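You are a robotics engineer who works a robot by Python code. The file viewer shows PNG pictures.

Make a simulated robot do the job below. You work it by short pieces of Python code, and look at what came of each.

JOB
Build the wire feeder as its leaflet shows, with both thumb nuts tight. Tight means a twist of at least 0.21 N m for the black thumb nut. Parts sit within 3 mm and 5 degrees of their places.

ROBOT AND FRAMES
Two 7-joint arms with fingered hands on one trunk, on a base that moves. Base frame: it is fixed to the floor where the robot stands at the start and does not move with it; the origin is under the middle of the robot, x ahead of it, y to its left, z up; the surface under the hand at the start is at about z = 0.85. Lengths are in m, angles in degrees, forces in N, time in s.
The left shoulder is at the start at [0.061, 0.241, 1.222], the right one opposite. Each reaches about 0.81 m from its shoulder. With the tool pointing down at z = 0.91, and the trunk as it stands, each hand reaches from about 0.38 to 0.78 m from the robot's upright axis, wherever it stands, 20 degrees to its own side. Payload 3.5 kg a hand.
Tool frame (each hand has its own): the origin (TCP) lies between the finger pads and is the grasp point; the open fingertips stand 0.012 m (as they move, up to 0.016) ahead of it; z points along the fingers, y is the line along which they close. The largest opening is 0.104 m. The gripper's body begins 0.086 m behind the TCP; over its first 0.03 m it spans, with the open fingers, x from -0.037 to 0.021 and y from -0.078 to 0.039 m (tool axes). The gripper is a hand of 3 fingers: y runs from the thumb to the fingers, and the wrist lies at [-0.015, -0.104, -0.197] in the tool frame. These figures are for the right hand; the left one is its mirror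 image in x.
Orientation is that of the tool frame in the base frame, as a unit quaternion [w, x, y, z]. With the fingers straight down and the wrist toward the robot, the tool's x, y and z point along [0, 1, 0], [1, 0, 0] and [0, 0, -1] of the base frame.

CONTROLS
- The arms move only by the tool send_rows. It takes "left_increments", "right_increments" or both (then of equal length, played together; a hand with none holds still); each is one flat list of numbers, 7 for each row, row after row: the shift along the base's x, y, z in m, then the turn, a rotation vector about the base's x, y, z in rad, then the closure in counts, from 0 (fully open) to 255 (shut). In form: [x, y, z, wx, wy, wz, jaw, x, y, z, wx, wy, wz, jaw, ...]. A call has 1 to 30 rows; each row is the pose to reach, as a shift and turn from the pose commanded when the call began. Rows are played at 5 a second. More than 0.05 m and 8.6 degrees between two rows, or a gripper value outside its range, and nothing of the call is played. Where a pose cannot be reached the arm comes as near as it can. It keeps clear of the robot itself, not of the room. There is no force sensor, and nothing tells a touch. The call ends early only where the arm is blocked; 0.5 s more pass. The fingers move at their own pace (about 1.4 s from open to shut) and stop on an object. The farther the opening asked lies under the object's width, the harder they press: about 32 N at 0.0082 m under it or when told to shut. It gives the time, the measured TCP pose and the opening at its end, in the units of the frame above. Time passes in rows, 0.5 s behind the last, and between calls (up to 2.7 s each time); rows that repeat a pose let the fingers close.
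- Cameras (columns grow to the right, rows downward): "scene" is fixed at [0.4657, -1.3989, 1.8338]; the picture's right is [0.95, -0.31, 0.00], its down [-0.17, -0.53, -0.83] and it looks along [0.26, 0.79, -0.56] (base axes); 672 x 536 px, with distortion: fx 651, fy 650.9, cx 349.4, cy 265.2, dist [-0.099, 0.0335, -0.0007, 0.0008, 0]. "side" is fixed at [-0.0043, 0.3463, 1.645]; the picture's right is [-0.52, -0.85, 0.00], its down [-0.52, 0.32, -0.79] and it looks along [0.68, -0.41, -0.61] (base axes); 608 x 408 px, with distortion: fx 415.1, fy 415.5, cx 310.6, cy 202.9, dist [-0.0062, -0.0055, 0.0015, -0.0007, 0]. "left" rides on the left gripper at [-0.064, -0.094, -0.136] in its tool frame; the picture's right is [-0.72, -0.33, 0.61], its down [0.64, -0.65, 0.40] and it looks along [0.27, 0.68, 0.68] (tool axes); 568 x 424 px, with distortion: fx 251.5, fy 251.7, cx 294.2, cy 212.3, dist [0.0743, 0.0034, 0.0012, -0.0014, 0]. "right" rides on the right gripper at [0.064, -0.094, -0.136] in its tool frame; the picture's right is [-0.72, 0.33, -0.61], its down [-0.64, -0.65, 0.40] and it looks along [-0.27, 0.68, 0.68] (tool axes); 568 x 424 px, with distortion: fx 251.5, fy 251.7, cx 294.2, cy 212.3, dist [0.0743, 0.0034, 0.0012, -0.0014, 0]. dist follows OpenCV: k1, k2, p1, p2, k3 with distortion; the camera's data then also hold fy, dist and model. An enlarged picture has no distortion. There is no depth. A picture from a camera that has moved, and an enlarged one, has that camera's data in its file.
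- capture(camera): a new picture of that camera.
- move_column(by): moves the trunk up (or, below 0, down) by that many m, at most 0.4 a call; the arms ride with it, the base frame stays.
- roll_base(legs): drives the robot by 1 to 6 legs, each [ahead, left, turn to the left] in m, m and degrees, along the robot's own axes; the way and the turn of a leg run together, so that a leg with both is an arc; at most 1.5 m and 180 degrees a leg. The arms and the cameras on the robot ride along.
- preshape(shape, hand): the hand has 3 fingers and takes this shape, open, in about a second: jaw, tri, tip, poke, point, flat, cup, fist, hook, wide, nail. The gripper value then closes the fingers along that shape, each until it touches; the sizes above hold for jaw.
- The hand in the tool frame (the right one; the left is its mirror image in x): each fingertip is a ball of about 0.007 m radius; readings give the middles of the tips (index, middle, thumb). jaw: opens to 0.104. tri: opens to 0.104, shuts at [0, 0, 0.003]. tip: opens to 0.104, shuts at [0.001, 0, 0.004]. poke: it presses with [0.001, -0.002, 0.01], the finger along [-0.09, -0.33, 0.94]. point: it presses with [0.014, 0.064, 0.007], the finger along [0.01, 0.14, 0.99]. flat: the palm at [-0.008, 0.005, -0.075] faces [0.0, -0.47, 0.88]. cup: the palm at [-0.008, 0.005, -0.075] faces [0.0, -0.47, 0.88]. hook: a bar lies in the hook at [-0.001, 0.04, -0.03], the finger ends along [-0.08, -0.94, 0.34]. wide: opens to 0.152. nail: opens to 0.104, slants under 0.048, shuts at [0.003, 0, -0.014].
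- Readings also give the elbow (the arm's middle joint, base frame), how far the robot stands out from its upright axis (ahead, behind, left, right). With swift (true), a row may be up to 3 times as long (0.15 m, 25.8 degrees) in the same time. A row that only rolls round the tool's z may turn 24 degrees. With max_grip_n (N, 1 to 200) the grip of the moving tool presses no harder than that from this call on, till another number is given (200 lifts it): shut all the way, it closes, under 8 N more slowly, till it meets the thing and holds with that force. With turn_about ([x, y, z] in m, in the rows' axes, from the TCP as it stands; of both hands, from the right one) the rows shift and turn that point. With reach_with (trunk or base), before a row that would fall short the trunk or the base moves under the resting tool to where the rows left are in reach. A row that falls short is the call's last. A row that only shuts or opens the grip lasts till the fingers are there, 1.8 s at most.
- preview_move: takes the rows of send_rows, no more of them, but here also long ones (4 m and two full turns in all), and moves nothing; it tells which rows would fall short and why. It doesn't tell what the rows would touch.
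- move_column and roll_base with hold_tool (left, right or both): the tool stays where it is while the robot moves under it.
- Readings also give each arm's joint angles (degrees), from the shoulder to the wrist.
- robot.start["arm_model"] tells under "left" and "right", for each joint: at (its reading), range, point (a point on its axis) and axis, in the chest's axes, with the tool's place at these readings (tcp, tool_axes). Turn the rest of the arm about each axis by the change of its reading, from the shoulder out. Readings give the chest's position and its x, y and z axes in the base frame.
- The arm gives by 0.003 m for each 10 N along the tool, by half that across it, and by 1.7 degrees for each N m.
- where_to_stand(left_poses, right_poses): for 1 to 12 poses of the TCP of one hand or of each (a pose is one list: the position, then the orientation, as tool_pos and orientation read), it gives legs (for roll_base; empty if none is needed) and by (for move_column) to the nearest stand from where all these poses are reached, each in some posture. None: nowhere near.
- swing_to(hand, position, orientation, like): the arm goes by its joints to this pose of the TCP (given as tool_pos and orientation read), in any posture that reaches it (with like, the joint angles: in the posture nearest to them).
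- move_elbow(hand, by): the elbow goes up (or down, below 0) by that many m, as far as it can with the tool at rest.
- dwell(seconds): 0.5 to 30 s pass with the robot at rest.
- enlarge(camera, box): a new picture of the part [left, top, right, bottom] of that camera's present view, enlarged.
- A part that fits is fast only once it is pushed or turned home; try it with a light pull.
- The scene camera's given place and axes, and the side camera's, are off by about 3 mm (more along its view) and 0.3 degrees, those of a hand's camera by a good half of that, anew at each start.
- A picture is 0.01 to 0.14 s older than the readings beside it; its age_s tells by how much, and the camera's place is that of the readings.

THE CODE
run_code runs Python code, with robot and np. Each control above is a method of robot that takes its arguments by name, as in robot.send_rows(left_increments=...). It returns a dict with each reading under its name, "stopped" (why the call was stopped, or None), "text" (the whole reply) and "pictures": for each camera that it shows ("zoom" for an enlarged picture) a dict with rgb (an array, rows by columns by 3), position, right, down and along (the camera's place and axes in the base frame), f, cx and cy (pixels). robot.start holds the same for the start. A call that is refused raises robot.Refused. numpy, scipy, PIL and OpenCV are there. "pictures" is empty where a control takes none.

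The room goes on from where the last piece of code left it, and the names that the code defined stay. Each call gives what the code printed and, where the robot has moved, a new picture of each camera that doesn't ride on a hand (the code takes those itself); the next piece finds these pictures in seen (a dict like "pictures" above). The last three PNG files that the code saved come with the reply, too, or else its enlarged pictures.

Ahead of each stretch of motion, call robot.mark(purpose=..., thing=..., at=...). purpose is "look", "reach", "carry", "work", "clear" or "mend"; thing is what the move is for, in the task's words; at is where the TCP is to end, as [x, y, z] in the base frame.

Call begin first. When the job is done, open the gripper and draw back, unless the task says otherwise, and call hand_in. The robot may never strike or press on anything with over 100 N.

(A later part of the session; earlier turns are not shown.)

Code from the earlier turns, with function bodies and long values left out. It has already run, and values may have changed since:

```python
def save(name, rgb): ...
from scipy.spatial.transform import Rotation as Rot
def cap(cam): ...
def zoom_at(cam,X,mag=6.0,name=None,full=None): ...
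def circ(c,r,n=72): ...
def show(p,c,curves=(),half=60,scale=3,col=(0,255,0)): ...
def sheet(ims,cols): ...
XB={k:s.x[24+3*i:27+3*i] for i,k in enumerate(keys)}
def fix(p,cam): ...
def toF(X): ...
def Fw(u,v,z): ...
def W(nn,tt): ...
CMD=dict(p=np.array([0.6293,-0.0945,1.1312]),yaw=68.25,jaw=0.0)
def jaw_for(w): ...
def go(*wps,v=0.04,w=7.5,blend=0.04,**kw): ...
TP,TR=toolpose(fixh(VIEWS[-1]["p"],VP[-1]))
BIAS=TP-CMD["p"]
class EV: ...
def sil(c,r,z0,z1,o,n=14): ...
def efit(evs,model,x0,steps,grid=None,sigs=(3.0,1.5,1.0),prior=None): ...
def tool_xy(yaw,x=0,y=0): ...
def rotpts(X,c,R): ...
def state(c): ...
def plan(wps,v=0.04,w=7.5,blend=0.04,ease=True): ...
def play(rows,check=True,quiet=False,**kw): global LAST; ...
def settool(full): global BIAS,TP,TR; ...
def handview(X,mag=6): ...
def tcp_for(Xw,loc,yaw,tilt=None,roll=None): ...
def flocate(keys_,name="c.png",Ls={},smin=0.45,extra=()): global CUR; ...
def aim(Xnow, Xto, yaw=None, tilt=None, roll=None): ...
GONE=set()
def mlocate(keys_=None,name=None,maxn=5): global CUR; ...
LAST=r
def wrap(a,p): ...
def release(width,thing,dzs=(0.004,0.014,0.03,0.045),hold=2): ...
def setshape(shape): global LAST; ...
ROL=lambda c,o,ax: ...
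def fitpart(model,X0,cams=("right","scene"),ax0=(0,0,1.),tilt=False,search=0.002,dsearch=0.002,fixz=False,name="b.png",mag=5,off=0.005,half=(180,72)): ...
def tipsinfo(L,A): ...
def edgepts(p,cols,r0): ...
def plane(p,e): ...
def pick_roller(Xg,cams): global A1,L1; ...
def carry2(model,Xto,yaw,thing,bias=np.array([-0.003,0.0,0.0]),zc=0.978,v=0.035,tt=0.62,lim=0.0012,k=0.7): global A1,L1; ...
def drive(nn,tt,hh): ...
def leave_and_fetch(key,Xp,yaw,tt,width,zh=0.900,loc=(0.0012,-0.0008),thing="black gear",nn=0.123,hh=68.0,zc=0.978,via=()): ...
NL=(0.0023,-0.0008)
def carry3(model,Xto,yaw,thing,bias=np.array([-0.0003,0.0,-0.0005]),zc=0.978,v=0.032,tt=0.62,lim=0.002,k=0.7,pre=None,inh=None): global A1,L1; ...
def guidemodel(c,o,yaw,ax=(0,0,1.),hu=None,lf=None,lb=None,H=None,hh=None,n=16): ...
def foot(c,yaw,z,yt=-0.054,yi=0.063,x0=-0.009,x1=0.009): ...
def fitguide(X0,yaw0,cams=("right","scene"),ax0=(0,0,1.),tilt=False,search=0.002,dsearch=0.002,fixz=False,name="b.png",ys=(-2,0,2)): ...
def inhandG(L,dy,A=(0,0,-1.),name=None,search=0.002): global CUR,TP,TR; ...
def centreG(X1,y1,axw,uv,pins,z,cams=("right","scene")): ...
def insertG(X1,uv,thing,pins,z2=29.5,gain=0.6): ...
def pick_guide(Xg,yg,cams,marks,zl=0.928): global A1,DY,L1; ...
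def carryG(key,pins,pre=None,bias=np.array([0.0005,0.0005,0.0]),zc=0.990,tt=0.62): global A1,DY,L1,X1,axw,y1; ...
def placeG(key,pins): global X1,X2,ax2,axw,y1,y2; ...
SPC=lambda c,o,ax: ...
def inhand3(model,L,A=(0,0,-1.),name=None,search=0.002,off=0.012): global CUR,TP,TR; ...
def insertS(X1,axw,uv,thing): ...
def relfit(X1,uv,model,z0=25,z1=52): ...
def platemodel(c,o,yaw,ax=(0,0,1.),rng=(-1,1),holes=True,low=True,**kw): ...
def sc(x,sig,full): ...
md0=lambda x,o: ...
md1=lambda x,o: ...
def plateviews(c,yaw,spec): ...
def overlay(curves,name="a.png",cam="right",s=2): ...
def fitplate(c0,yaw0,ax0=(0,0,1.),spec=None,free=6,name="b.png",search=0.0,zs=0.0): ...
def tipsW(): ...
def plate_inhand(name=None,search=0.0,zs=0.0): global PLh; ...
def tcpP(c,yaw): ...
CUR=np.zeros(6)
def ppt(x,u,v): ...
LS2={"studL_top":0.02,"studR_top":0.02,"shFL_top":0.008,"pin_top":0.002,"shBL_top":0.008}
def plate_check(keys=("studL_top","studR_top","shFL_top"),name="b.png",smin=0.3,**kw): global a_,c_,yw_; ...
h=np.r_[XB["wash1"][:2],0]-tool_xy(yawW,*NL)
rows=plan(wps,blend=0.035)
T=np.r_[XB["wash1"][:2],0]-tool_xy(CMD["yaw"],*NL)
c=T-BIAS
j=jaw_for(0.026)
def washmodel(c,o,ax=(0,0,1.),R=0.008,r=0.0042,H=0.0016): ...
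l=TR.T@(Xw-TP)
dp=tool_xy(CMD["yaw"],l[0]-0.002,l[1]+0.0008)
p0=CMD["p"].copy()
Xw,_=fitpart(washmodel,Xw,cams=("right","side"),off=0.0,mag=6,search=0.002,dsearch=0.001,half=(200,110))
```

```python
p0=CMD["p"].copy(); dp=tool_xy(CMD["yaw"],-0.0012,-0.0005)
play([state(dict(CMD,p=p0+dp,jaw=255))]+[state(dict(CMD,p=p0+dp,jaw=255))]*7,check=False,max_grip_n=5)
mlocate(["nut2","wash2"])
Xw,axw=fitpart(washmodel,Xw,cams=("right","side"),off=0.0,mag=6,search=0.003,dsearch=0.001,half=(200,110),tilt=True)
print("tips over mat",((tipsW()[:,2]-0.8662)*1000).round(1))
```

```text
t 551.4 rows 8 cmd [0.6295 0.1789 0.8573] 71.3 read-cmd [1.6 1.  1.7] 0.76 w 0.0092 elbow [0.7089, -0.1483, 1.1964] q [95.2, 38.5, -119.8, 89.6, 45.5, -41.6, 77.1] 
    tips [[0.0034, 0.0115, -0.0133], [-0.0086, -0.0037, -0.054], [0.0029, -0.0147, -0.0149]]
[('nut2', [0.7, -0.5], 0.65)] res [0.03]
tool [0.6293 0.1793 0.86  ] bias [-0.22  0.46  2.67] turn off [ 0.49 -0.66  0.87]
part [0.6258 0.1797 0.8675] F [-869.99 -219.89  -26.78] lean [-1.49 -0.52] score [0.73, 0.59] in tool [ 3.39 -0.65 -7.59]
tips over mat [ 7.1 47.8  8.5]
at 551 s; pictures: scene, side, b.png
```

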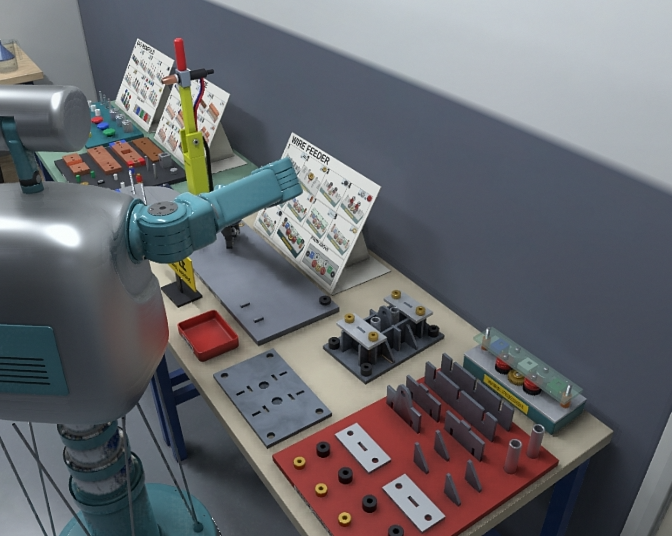

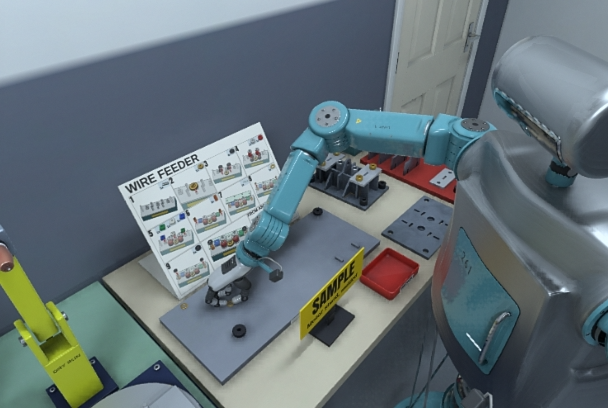

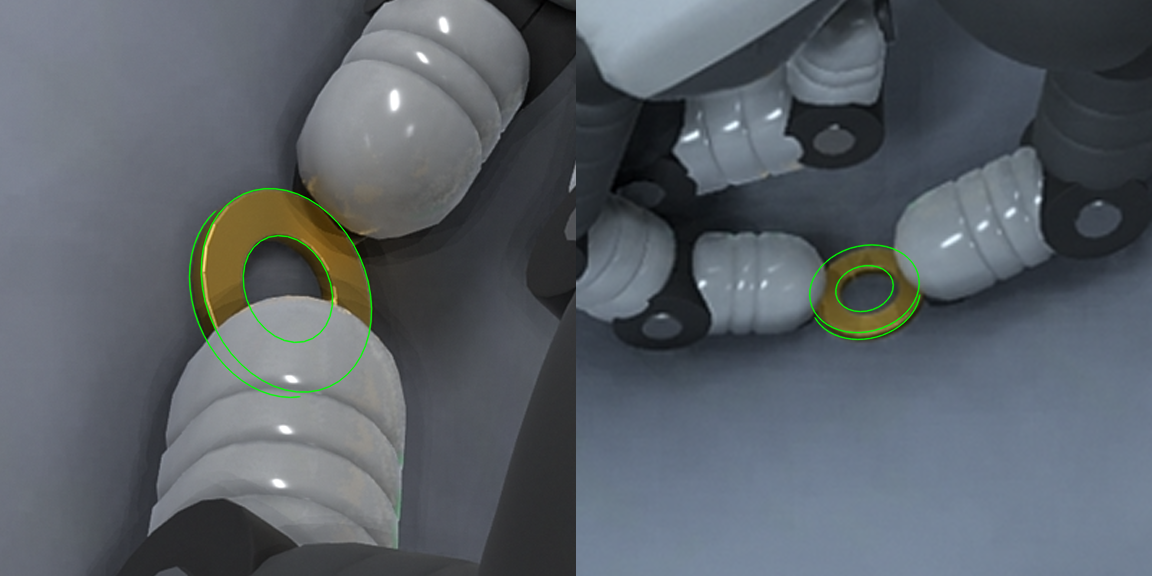

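```python
Xs=Fw(-108.2,0,62)
robot.mark(purpose="carry",thing="brass washer",at=[float(x) for x in Xs])
L1=TR.T@(Xw-TP); A1=np.array([0,0,-1.])
p0=CMD["p"].copy()
play([state(dict(CMD,p=p0+[0,0,dz])) for dz in (0.005,0.013,0.021,0.028)],check=False)
def inhandW(L,A,name="b.png",search=0.002,cams=("right",),dsearch=0.0004):
    global CUR,TP,TR
    X,axw=fitpart(washmodel,TP+TR@L,cams=cams,ax0=TR@A,tilt=True,off=0.0,mag=6,search=search,dsearch=dsearch,half=(200,110),name=name)
    return TR.T@(X-TP),TR.T@axw
mlocate(["nut2","wash2"])
L1,A1=inhandW(L1,A1,cams=("right","side"),dsearch=0.002); print(L1,A1)
```

```text
t 552.7 rows 4 cmd [0.6295 0.1789 0.8853] 71.3 read-cmd [ 2.4 -0.4 -1.6] 0.76 w 0.0088 elbow [0.711, -0.1529, 1.2101] q [98.3, 40.1, -119.1, 92.2, 48.9, -43.6, 74.4] 
    tips [[0.0044, 0.0111, -0.0123], [-0.0088, -0.0037, -0.0575], [0.0029, -0.0147, -0.0149]]
[('nut2', [0.0, -1.7], 0.66)] res [0.04]
tool [0.6307 0.1794 0.8839] bias [ 1.2   0.56 -1.41] turn off [ 0.44 -0.48  0.74]
part [0.6263 0.179  0.8926] F [-869.18 -219.56   -1.69] lean [-0.21  1.79] score [0.56, 0.72] in tool [ 3.98 -1.65 -8.76]
[ 0.004  -0.0017 -0.0088] [ 0.0076  0.0332 -0.9994]
at 553 s; pictures: scene, side, b.png
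```

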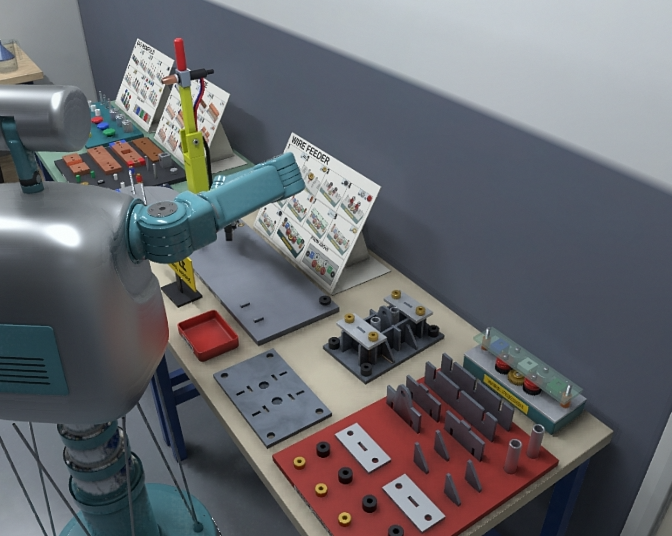

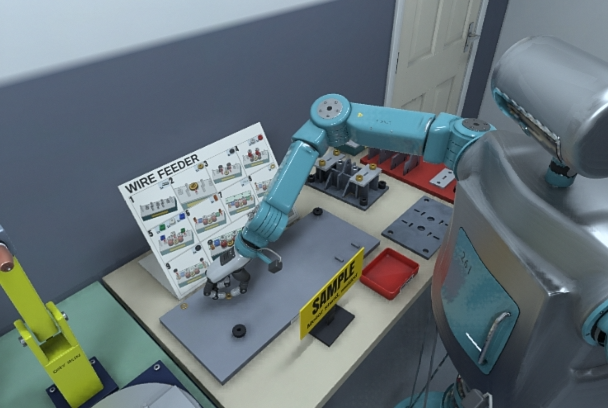

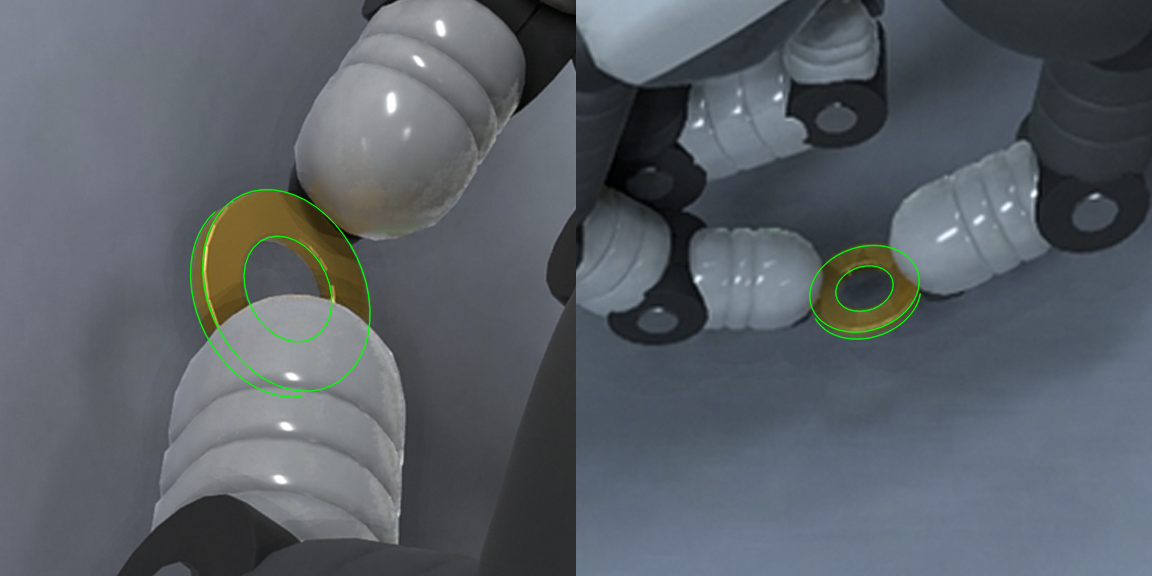

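```python
GONE.add("wash1") if isinstance(GONE,set) else GONE.append("wash1")
yawS=-8; zc=0.975
h=tcp_for(Fw(-108.2,0,65),L1,yawS,0,0)-np.array([0,-0.001,-0.001]); p0=CMD["p"].copy()
wps=(dict(p=np.r_[W(0.665,0.10),0.95],yaw=62,v=0.03),dict(p=np.r_[W(0.70,0.26),zc],yaw=42,v=0.036),dict(p=np.r_[W(0.742,0.43),zc],yaw=22,v=0.036),dict(p=[h[0],h[1],zc],yaw=yawS,tilt=0.0,roll=0.0,v=0.036),dict(p=h,v=0.012))
rows=plan(wps,blend=0.035); print(len(rows),h)
play(rows)
LS2.update(studL_top=0.012,studR_top=0.012)
flocate(["studL_top","shFL_top","shBL_top"],Ls=dict(LS2,shFL_top=0.001,shBL_top=0.001),smin=0.4)
L1,A1=inhandW(L1,A1,cams=("right","scene"),dsearch=0.001)
save("a.png",cap("right")["rgb"])
```

```text
27 [ 1.0778 -0.4756  0.9515]
t 558.6 rows 27 cmd [ 1.0778 -0.4756  0.9515] -8.0 read-cmd [-0.3  0.4  0.2] 0.78 w 0.0092 elbow [0.693, -0.5071, 1.1652] q [121.9, 115.1, -109.2, 56.2, 64.1, -52.6, 24.4] 
    tips [[0.004, 0.0103, -0.0141], [-0.0088, -0.0037, -0.0575], [0.0029, -0.0147, -0.0149]]
no pins [('studL_top', [2.1, 2.2], 0.3), ('shFL_top', [1.3, 1.0], 0.08), ('shBL_top', [2.3, -0.9], 0.09)]
tool [ 1.0777 -0.4764  0.951 ] bias [-0.06 -0.75 -0.53] turn off [-0.65 -0.49  0.76]
part [ 1.0767 -0.4718  0.9599] F [-108.84    0.21   65.56] lean [0.34 2.13] score [0.63, 0.58] in tool [ 4.34 -1.51 -8.91]
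at 559 s; pictures: scene, side, c.png, b.png, a.png
```

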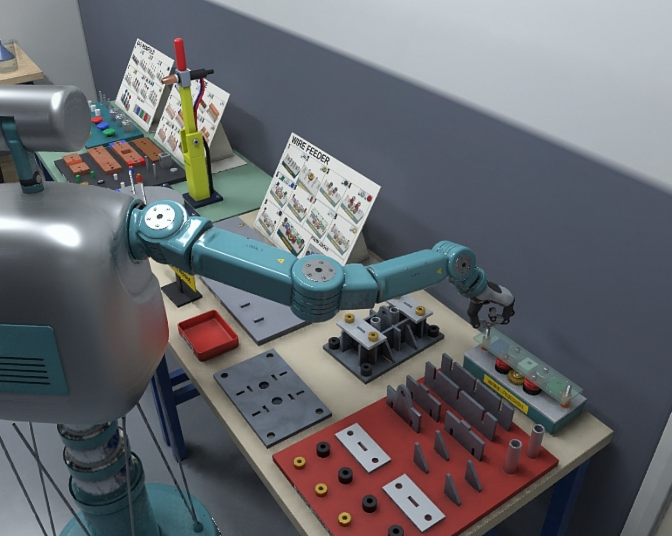

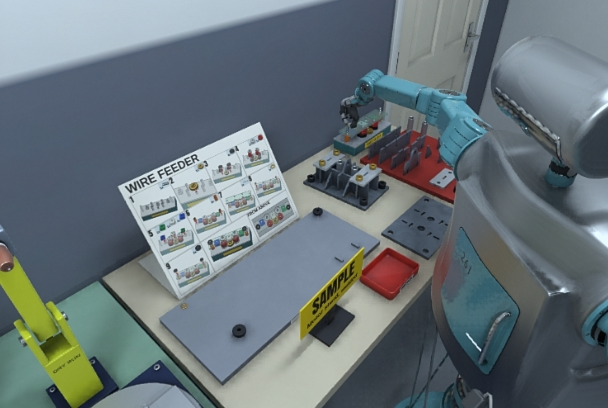

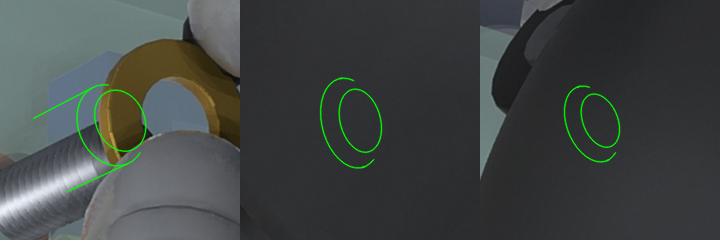

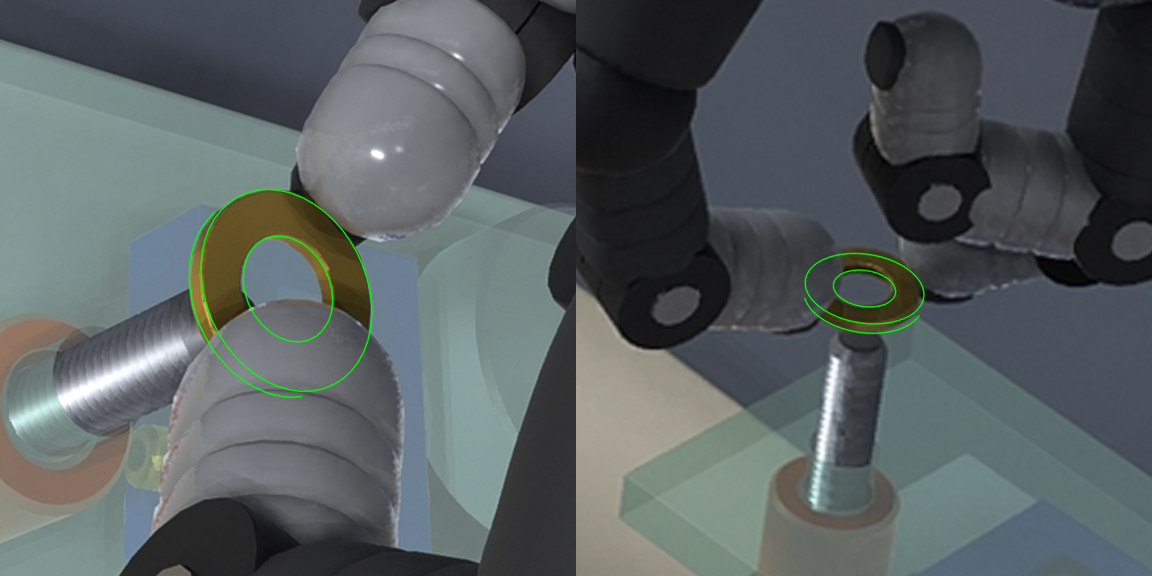

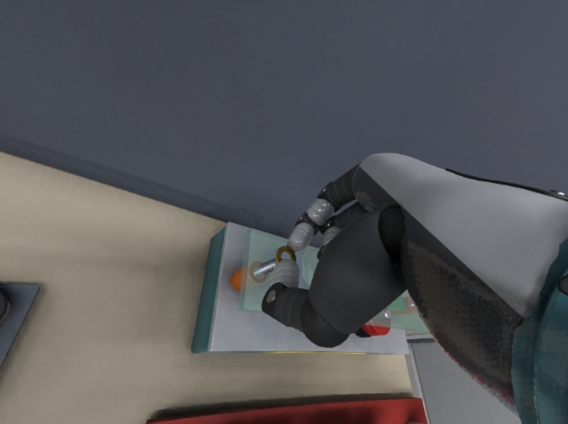

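```python
def relW(Xp,uv,model,axw=(0,0,1.),z0=40,z1=53,cams=("right","scene"),name="a.png",half=(200,60),dz=0.005,search=0.002,mag=6):
    S0=Fw(*uv,0); A=[];B=[];ims=[];zs=[]
    for cm in cams:
        z=handview(Xp-[0,0,dz],mag) if cm=="right" else fix(zoom_at(cm,Xp-[0,0,dz]),cm); e=EV(z)
        v=Xp-e.o; a=np.cross(v,[0,0,1.]); a/=np.linalg.norm(a)
        ms=lambda x,o: sil(S0+a*x[0],0.004,z0/1000,z1/1000,o,n=30)[0]
        xs,s1=efit([e],ms,[0],[0.0003],grid=[np.arange(-0.003,0.0031,0.0002)],sigs=(2,1.2) if cm=="right" else (1.3,1.0))
        mp=lambda x,o: model(Xp+a*x[0]+[0,0,x[1]],o,axw)
        g=np.arange(-search,search+1e-6,0.0003)
        xp,s2=efit([e],mp,[0,0],[0.0003]*2,grid=[g,g],sigs=(2,1.2) if cm=="right" else (1.3,1.0))
        A.append(a[:2]); B.append((Xp-S0)@a+xp[0]-xs[0]); zs.append(toF(Xp)[2]+xp[1]*1000)
        print(cm,"stud",round(xs[0]*1000,2),round(s1,2),"part",(xp*1000).round(2),round(s2,2))
        hf=half[0] if cm=="right" else half[1]
        ims.append(show(z,Xp-[0,0,dz],list(ms(xs,e.o))+list(mp(xp,e.o)),hf,288/hf))
    d=np.linalg.lstsq(np.array(A),np.array(B),rcond=None)[0]
    X=np.r_[S0[:2]+d,Xp[2]]; print("part rel. stud F",toF(X).round(2),"z by cams",np.round(zs,1))
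    if name: save(name,sheet(ims,len(ims)))
    return X
Xw=TP+TR@L1
Xr=relW(Xw,(-108.2,0),washmodel,TR@A1)
```

```text
right stud 0.06 0.81 part [0.01 0.04] 0.65
scene stud 0.25 1.36 part [-0.46 -0.07] 0.62
part rel. stud F [-109.48   -0.11   65.56] z by cams [65.6 65.5]
at 559 s; pictures: a.png
```

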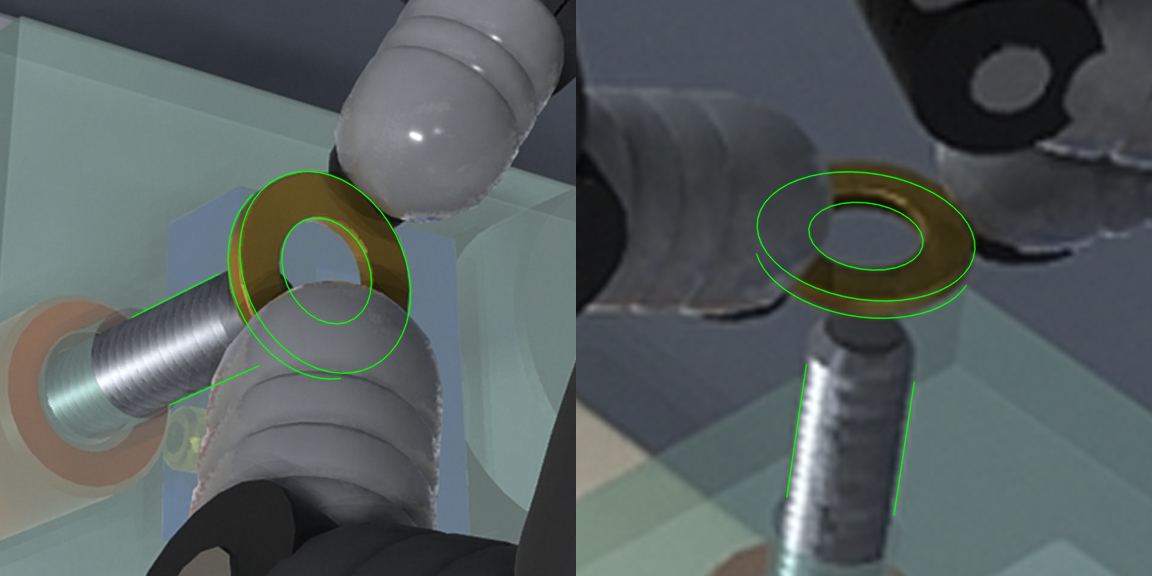

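```python
d1=aim(Xr,Fw(-108.2,0,60.0))
play([state(dict(CMD,p=(CMD["p"]*[0,0,0.5]+d1["p"]*[1,1,0.5]))),state(dict(CMD,**d1))])
CUR=np.zeros(6); settool(cap("right"))
A1=TR.T@np.array([0,0,1.])
Xw=TP+TR@L1
Xr=relW(Xw,(-108.2,0),washmodel,z1=49)
```

```text
t 559.5 rows 2 cmd [ 1.0783 -0.4768  0.946 ] -8.0 read-cmd [-0.5 -0.5  0.8] 0.78 w 0.0092 elbow [0.6928, -0.5038, 1.1653] q [122.4, 115.2, -110.5, 55.6, 64.5, -51.6, 24.2] 
    tips [[0.004, 0.0103, -0.0141], [-0.0088, -0.0037, -0.0575], [0.0029, -0.0147, -0.0149]]
tool [ 1.0767 -0.4779  0.9453] bias [-1.67 -1.1  -0.67] turn off [-0.59 -0.48  0.86]
right stud 0.55 0.82 part [-0.03 -0.05] 0.6
scene stud 0.19 1.38 part [0.86 1.52] 0.62
part rel. stud F [-107.52   -0.51   59.87] z by cams [59.8 61.4]
at 560 s; pictures: scene, side, a.png
```

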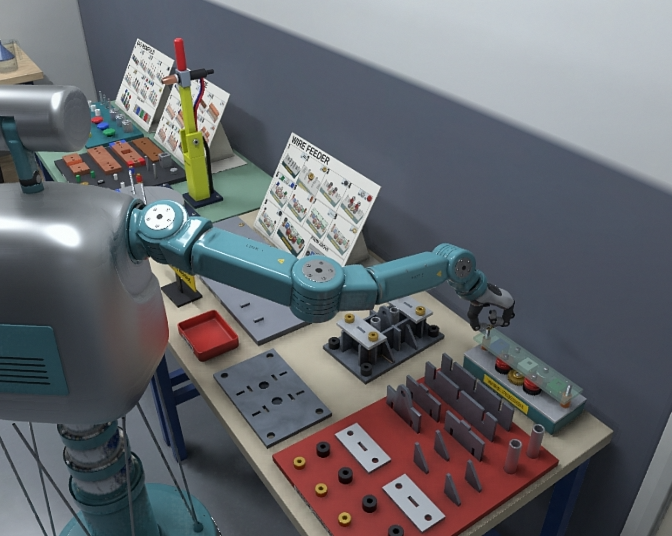

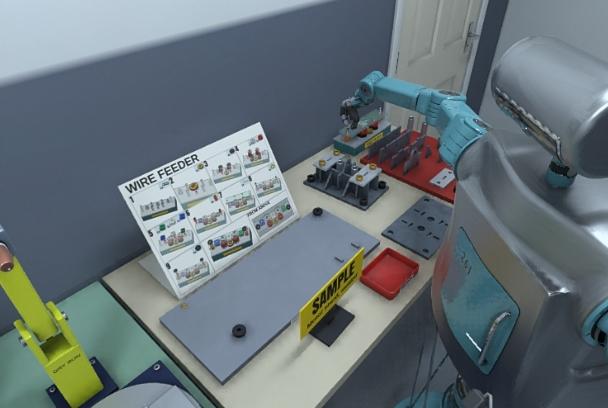

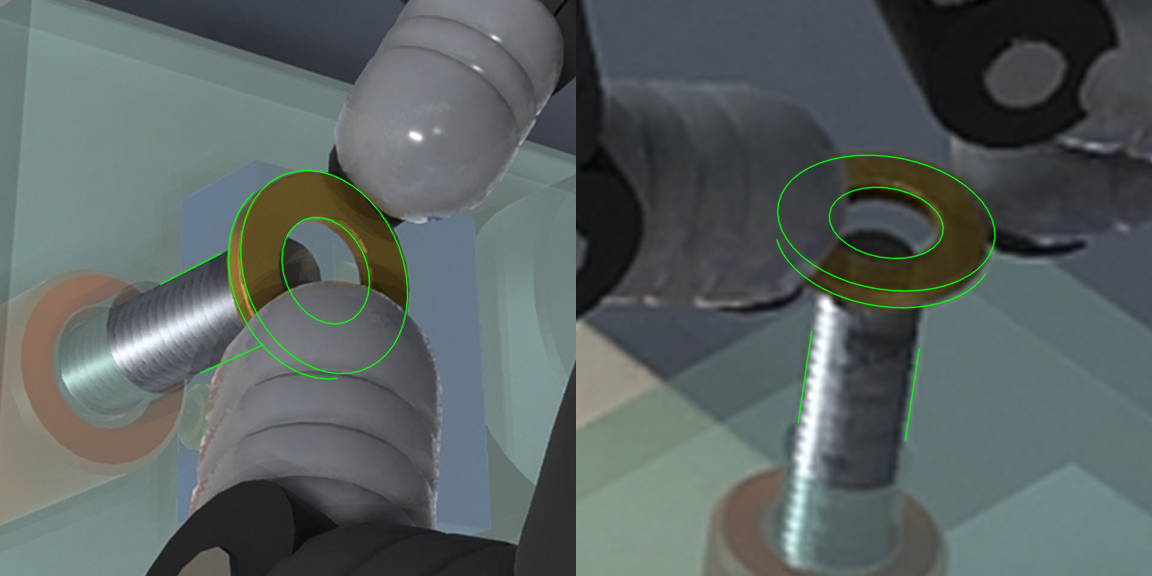

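```python
p0=CMD["p"].copy(); dp=(Fw(-108.2,0,0)-Xr)*[0.7,0.7,0]
play([state(dict(CMD,p=p0+dp+[0,0,-dz])) for dz in (0.001,0.003,0.005,0.007,0.009)])
CUR=np.zeros(6); settool(cap("right"))
Xw=TP+TR@L1
Xr=relW(Xw,(-108.2,0),washmodel,z0=31,z1=43)
```

```text
t 561.0 rows 5 cmd [ 1.0785 -0.4762  0.937 ] -8.0 read-cmd [-0.3 -0.8 -0.2] 0.78 w 0.0091 elbow [0.6932, -0.5047, 1.1626] q [123.4, 114.9, -112.9, 54.8, 65.0, -50.1, 24.6] 
    tips [[0.0046, 0.0115, -0.0143], [-0.0088, -0.0037, -0.0575], [0.0029, -0.0147, -0.0149]]
tool [ 1.0786 -0.4766  0.9368] bias [ 0.11 -0.37 -0.14] turn off [-0.55 -0.54  0.8 ]
right stud 2.44 0.39 part [ 0.02 -0.02] 0.56
scene stud 0.3 1.14 part [-0.55 -0.67] 0.56
part rel. stud F [-110.57    2.42   51.4 ] z by cams [51.4 50.7]
at 561 s; pictures: scene, side, a.png
```

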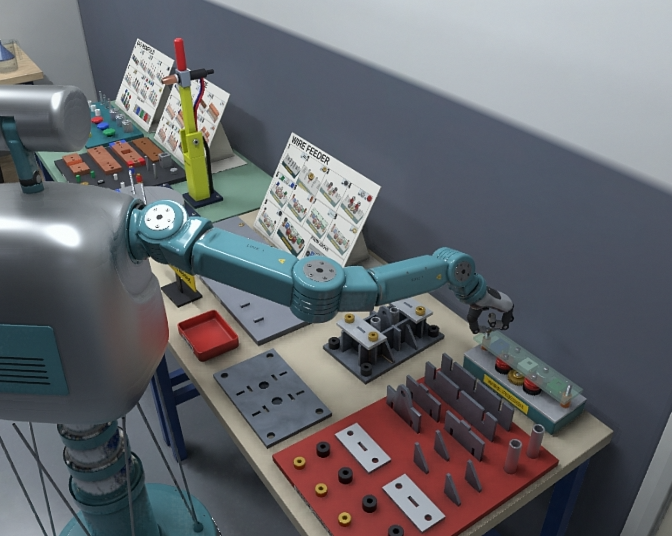

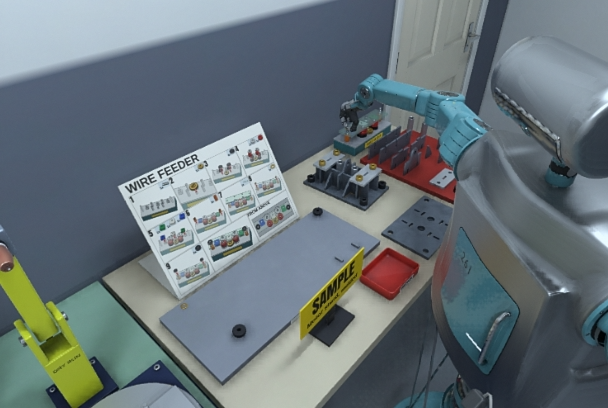

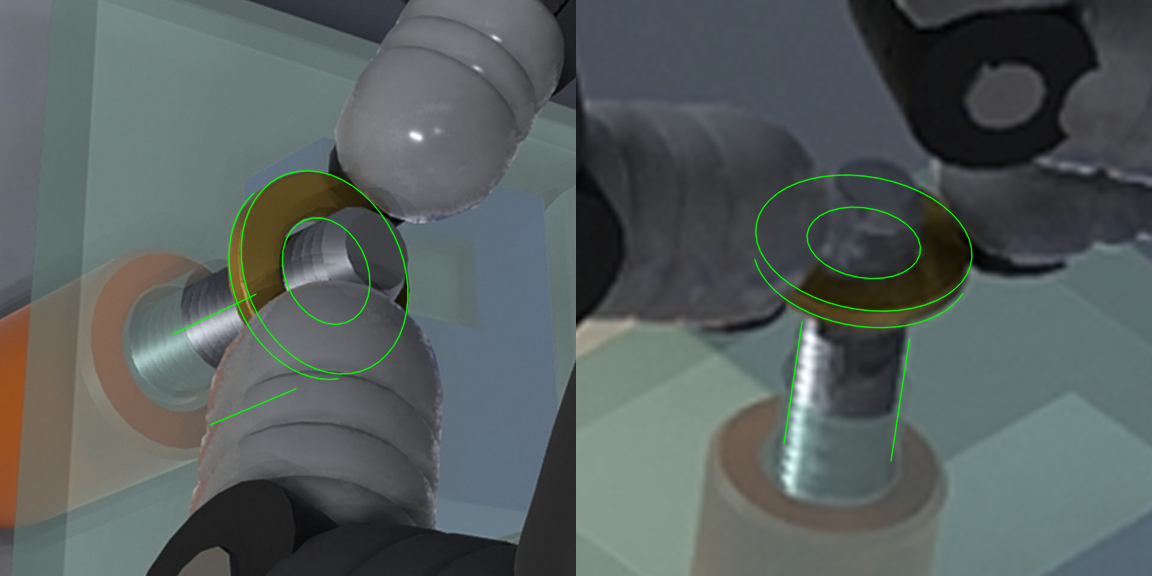

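```python
p0=CMD["p"].copy()
play([state(dict(CMD,p=p0+[0,0,-dz])) for dz in (0.004,0.008)],check=False)
release(0.026,"brass washer",dzs=(0.004,0.014,0.028,0.042),hold=3)
flocate(["studL_top"],Ls=LS2,smin=0.4)
Xw,axw=fitpart(washmodel,Fw(-108.2,0,39.2),cams=("right","scene"),off=0.0,mag=6,search=0.001,dsearch=0.001,half=(150,80),tilt=True)
```

```text
t 561.7 rows 2 cmd [ 1.0785 -0.4762  0.929 ] -8.0 read-cmd [-0.4  0.1  0.9] 0.78 w 0.0089 elbow [0.6948, -0.4995, 1.1589] q [124.1, 114.8, -114.8, 54.2, 65.4, -49.0, 24.7] 
    tips [[0.0046, 0.0115, -0.0143], [-0.0088, -0.0037, -0.0575], [0.0029, -0.0147, -0.0149]]
t 564.3 rows 7 cmd [ 1.0785 -0.4762  0.971 ] -8.0 read-cmd [ 0.3 -0.9 -0.1] 0.78 w 0.0259 elbow [0.6929, -0.509, 1.1685] q [120.9, 115.2, -104.4, 57.1, 63.0, -56.0, 23.3] 
    tips [[0.0019, 0.02, -0.0141], [-0.009, -0.0034, -0.047], [0.0015, -0.0208, -0.0146]]
[('studL_top', [1.0, -0.4], 0.79)] res [0.03]
tool [ 1.0777 -0.4769  0.9707] bias [-0.81 -0.67 -0.28] turn off [-0.57 -0.48  0.86]
part [ 1.0766 -0.4722  0.9338] F [-108.45   -0.01   39.53] lean [1.58 0.08] score [0.83, 0.88] in tool [ 4.84 -1.98 36.81]
at 564 s; pictures: scene, side, c.png, b.png
```

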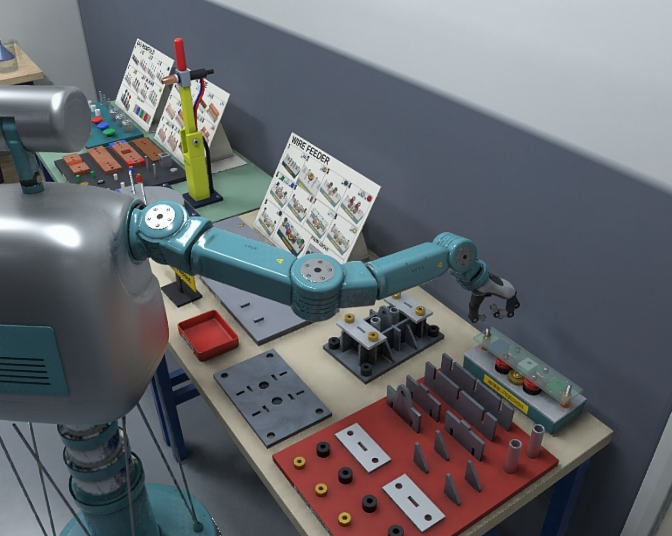

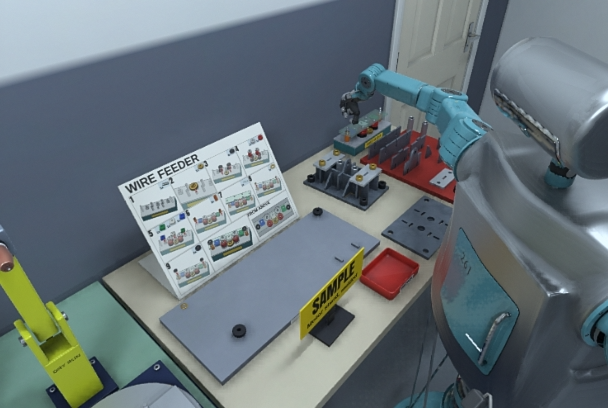

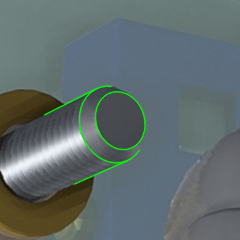

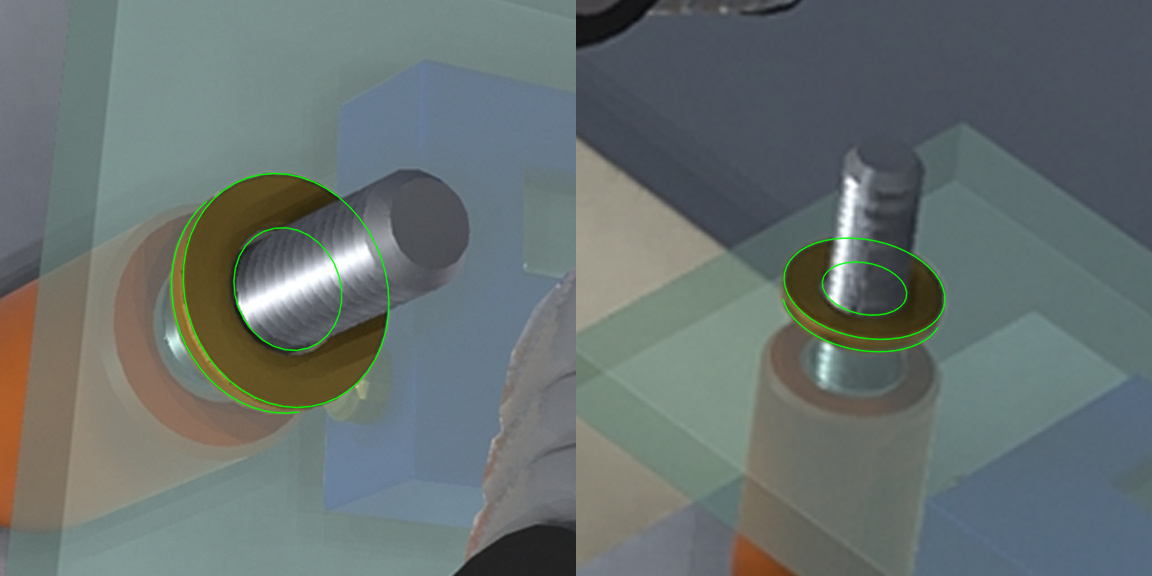

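```python
yawW=76; zc=0.975
T=np.r_[XB["wash2"][:2],0]-tool_xy(yawW+0.8,*NL); T[2]=0.872
h=T-np.array([0,0,0.0003])
robot.mark(purpose="reach",thing="brass washer",at=[float(h[0]),float(h[1]),0.858])
wps=(dict(p=np.r_[W(0.742,0.43),zc],yaw=22,v=0.045),dict(p=np.r_[W(0.695,0.26),zc],yaw=45,v=0.045),dict(p=np.r_[W(0.70,0.03),0.94],yaw=72,tilt=0.3,v=0.045),dict(p=[h[0],h[1],0.905],yaw=yawW,v=0.03),dict(p=h,v=0.014))
rows=plan(wps,blend=0.025); print(len(rows),h)
play(rows)
mlocate(["nut2"])
Xw,_=fitpart(washmodel,XB["wash2"],cams=("right","side"),off=0.0,mag=6,search=0.004,dsearch=0.001,half=(200,110))
print("tips over mat",((tipsW()[:,2]-0.8662)*1000).round(1))
```

```text
25 [0.676  0.2737 0.8717]
t 569.8 rows 25 cmd [0.676  0.2737 0.8717] 76.0 read-cmd [-0.5  0.1 -0.1] 1.03 w 0.0259 elbow [0.6524, -0.0884, 1.1765] q [90.7, 23.4, -115.4, 49.8, 84.5, -31.0, 30.2] 
    tips [[0.0019, 0.02, -0.0141], [-0.009, -0.0034, -0.047], [0.0015, -0.0208, -0.0146]]
no landmarks []
tool [0.6751 0.2744 0.8712] bias [-0.97  0.71 -0.47] turn off [ 0.51 -0.5   1.1 ]
part [0.6749 0.2735 0.8669] F [-943.27 -143.45  -27.44] lean [0. 0.] score [0.7, 1.06] in tool [-0.04 -0.96  4.36]
tips over mat [19.2 52.1 19.5]
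at 570 s; pictures: scene, side, b.png
```

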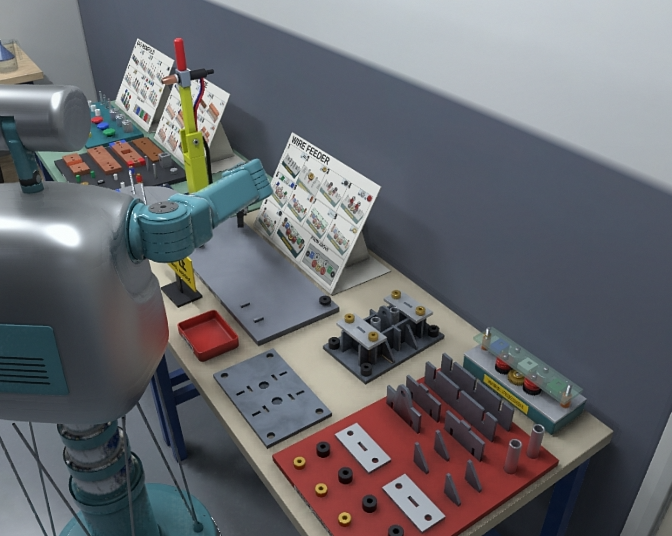

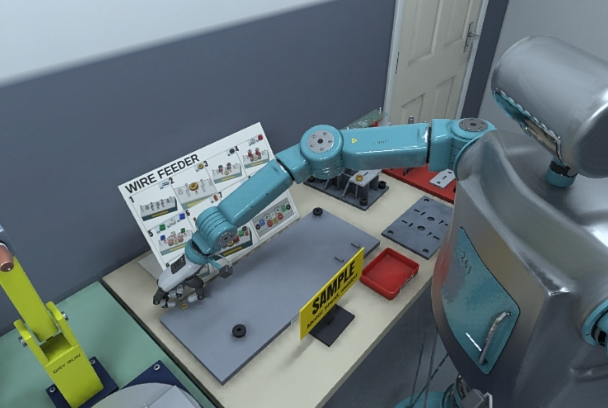

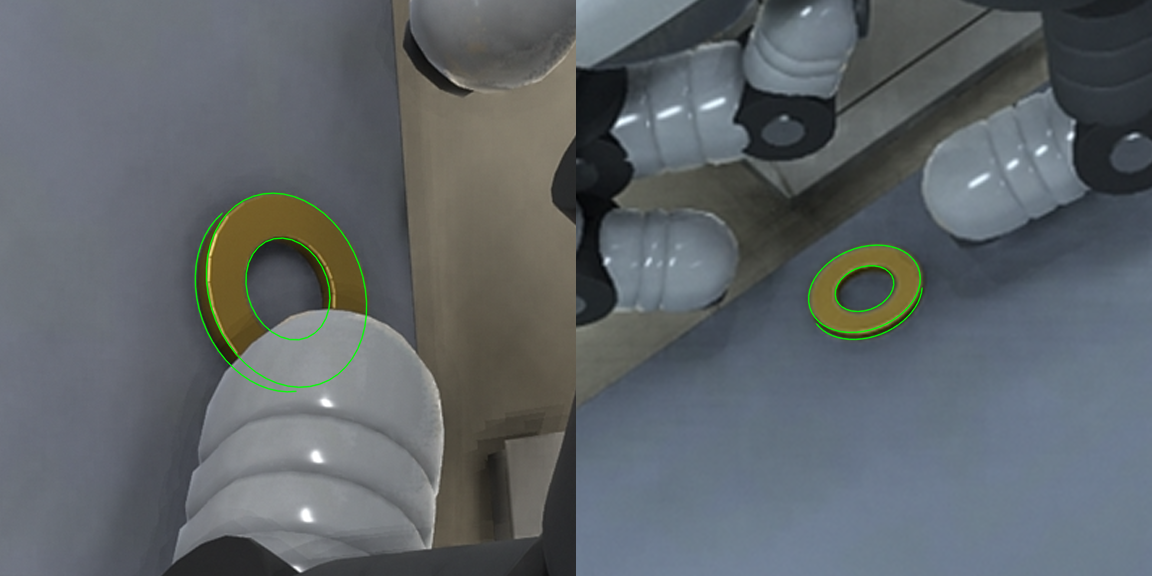

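```python
dp=tool_xy(CMD["yaw"],-0.0024,-0.0003); dp[2]=0.8575-CMD["p"][2]
p0=CMD["p"].copy()
play([state(dict(CMD,p=p0+dp*[1,1,0.35])),state(dict(CMD,p=p0+dp*[1,1,0.75])),state(dict(CMD,p=p0+dp))],check=False)
CUR=np.zeros(6); settool(cap("right"))
Xw,_=fitpart(washmodel,XB["wash2"],cams=("right","side"),off=0.0,mag=6,search=0.003,dsearch=0.001,half=(200,110))
print("tips over mat",((tipsW()[:,2]-0.8662)*1000).round(1))
```

```text
t 570.7 rows 3 cmd [0.6783 0.2729 0.8575] 76.0 read-cmd [-0.5  0.5  1.4] 1.03 w 0.0261 elbow [0.6483, -0.0881, 1.1653] q [88.7, 22.7, -114.5, 47.3, 85.1, -29.8, 28.3] 
    tips [[0.0019, 0.02, -0.0141], [-0.009, -0.0034, -0.047], [0.0015, -0.0208, -0.0146]]
tool [0.6769 0.274  0.8585] bias [-1.37  1.16  0.98] turn off [ 0.67 -0.53  0.95]
part [0.6736 0.273  0.8673] F [-943.23 -144.79  -27.  ] lean [0. 0.] score [0.89, 0.92] in tool [ 2.9  -1.61 -8.85]
tips over mat [ 6.5 39.3  6.7]
at 571 s; pictures: scene, side, b.png
```

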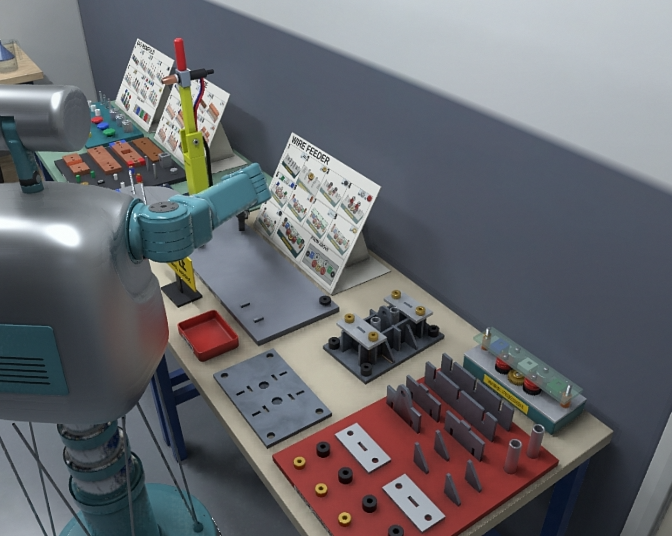

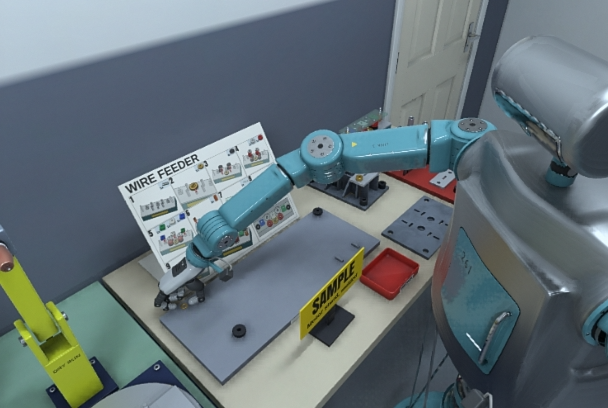

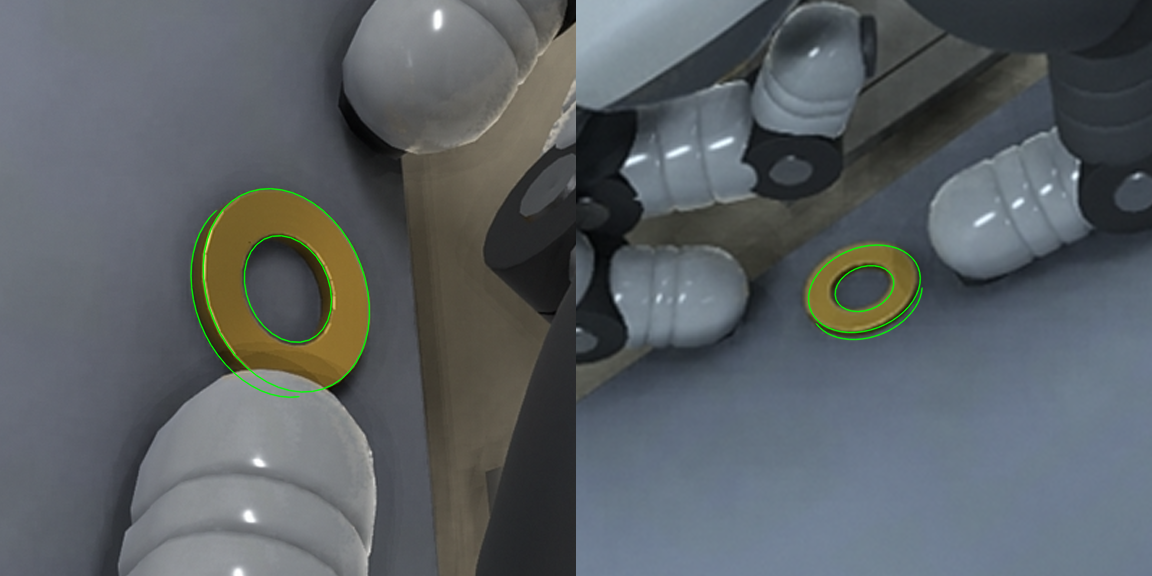

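```python
p0=CMD["p"]+[0,0,-0.0005]
play([state(dict(CMD,p=p0,jaw=255))]*8,check=False,max_grip_n=5)
if 0.007<LAST["right_width"]<0.0115:
    robot.mark(purpose="carry",thing="brass washer",at=[float(x) for x in Fw(108.2,0,43)])
    play([state(dict(CMD,p=p0+[0,0,dz])) for dz in (0.005,0.013,0.021,0.028)],check=False)
CUR=np.zeros(6); settool(cap("right"))
L1,A1=inhandW(np.array([0.0038,-0.0015,-0.0086]),np.array([0,0,-1.]),cams=("right","side"),dsearch=0.002); print(L1,A1)
```

```text
t 572.6 rows 8 cmd [0.6783 0.2729 0.857 ] 76.0 read-cmd [-1.7  0.4  2.6] 1.03 w 0.0101 elbow [0.6474, -0.0898, 1.1676] q [88.6, 22.6, -114.4, 47.1, 85.1, -29.9, 28.2] 
    tips [[0.0033, 0.0117, -0.0138], [-0.008, -0.0036, -0.0531], [0.0022, -0.0144, -0.0154]]
t 573.8 rows 4 cmd [0.6783 0.2729 0.885 ] 76.0 read-cmd [-0.7  0.5 -1.7] 0.9 w 0.01 elbow [0.6563, -0.0896, 1.1818] q [91.8, 24.6, -114.2, 51.5, 83.6, -32.5, 30.5] 
    tips [[0.0033, 0.0117, -0.0138], [-0.008, -0.0036, -0.0531], [0.0022, -0.0144, -0.0154]]
tool [0.6761 0.2736 0.8828] bias [-2.16  0.74 -2.23] turn off [ 0.5  -0.6   1.08]
part [0.6735 0.2738 0.8908] F [-944.02 -144.67   -3.47] lean [-1.36  0.46] score [0.6, 0.59] in tool [ 2.52 -0.32 -8.08]
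[ 0.0025 -0.0003 -0.0081] [ 0.0167  0.0082 -0.9998]
at 574 s; pictures: scene, side, b.png
```

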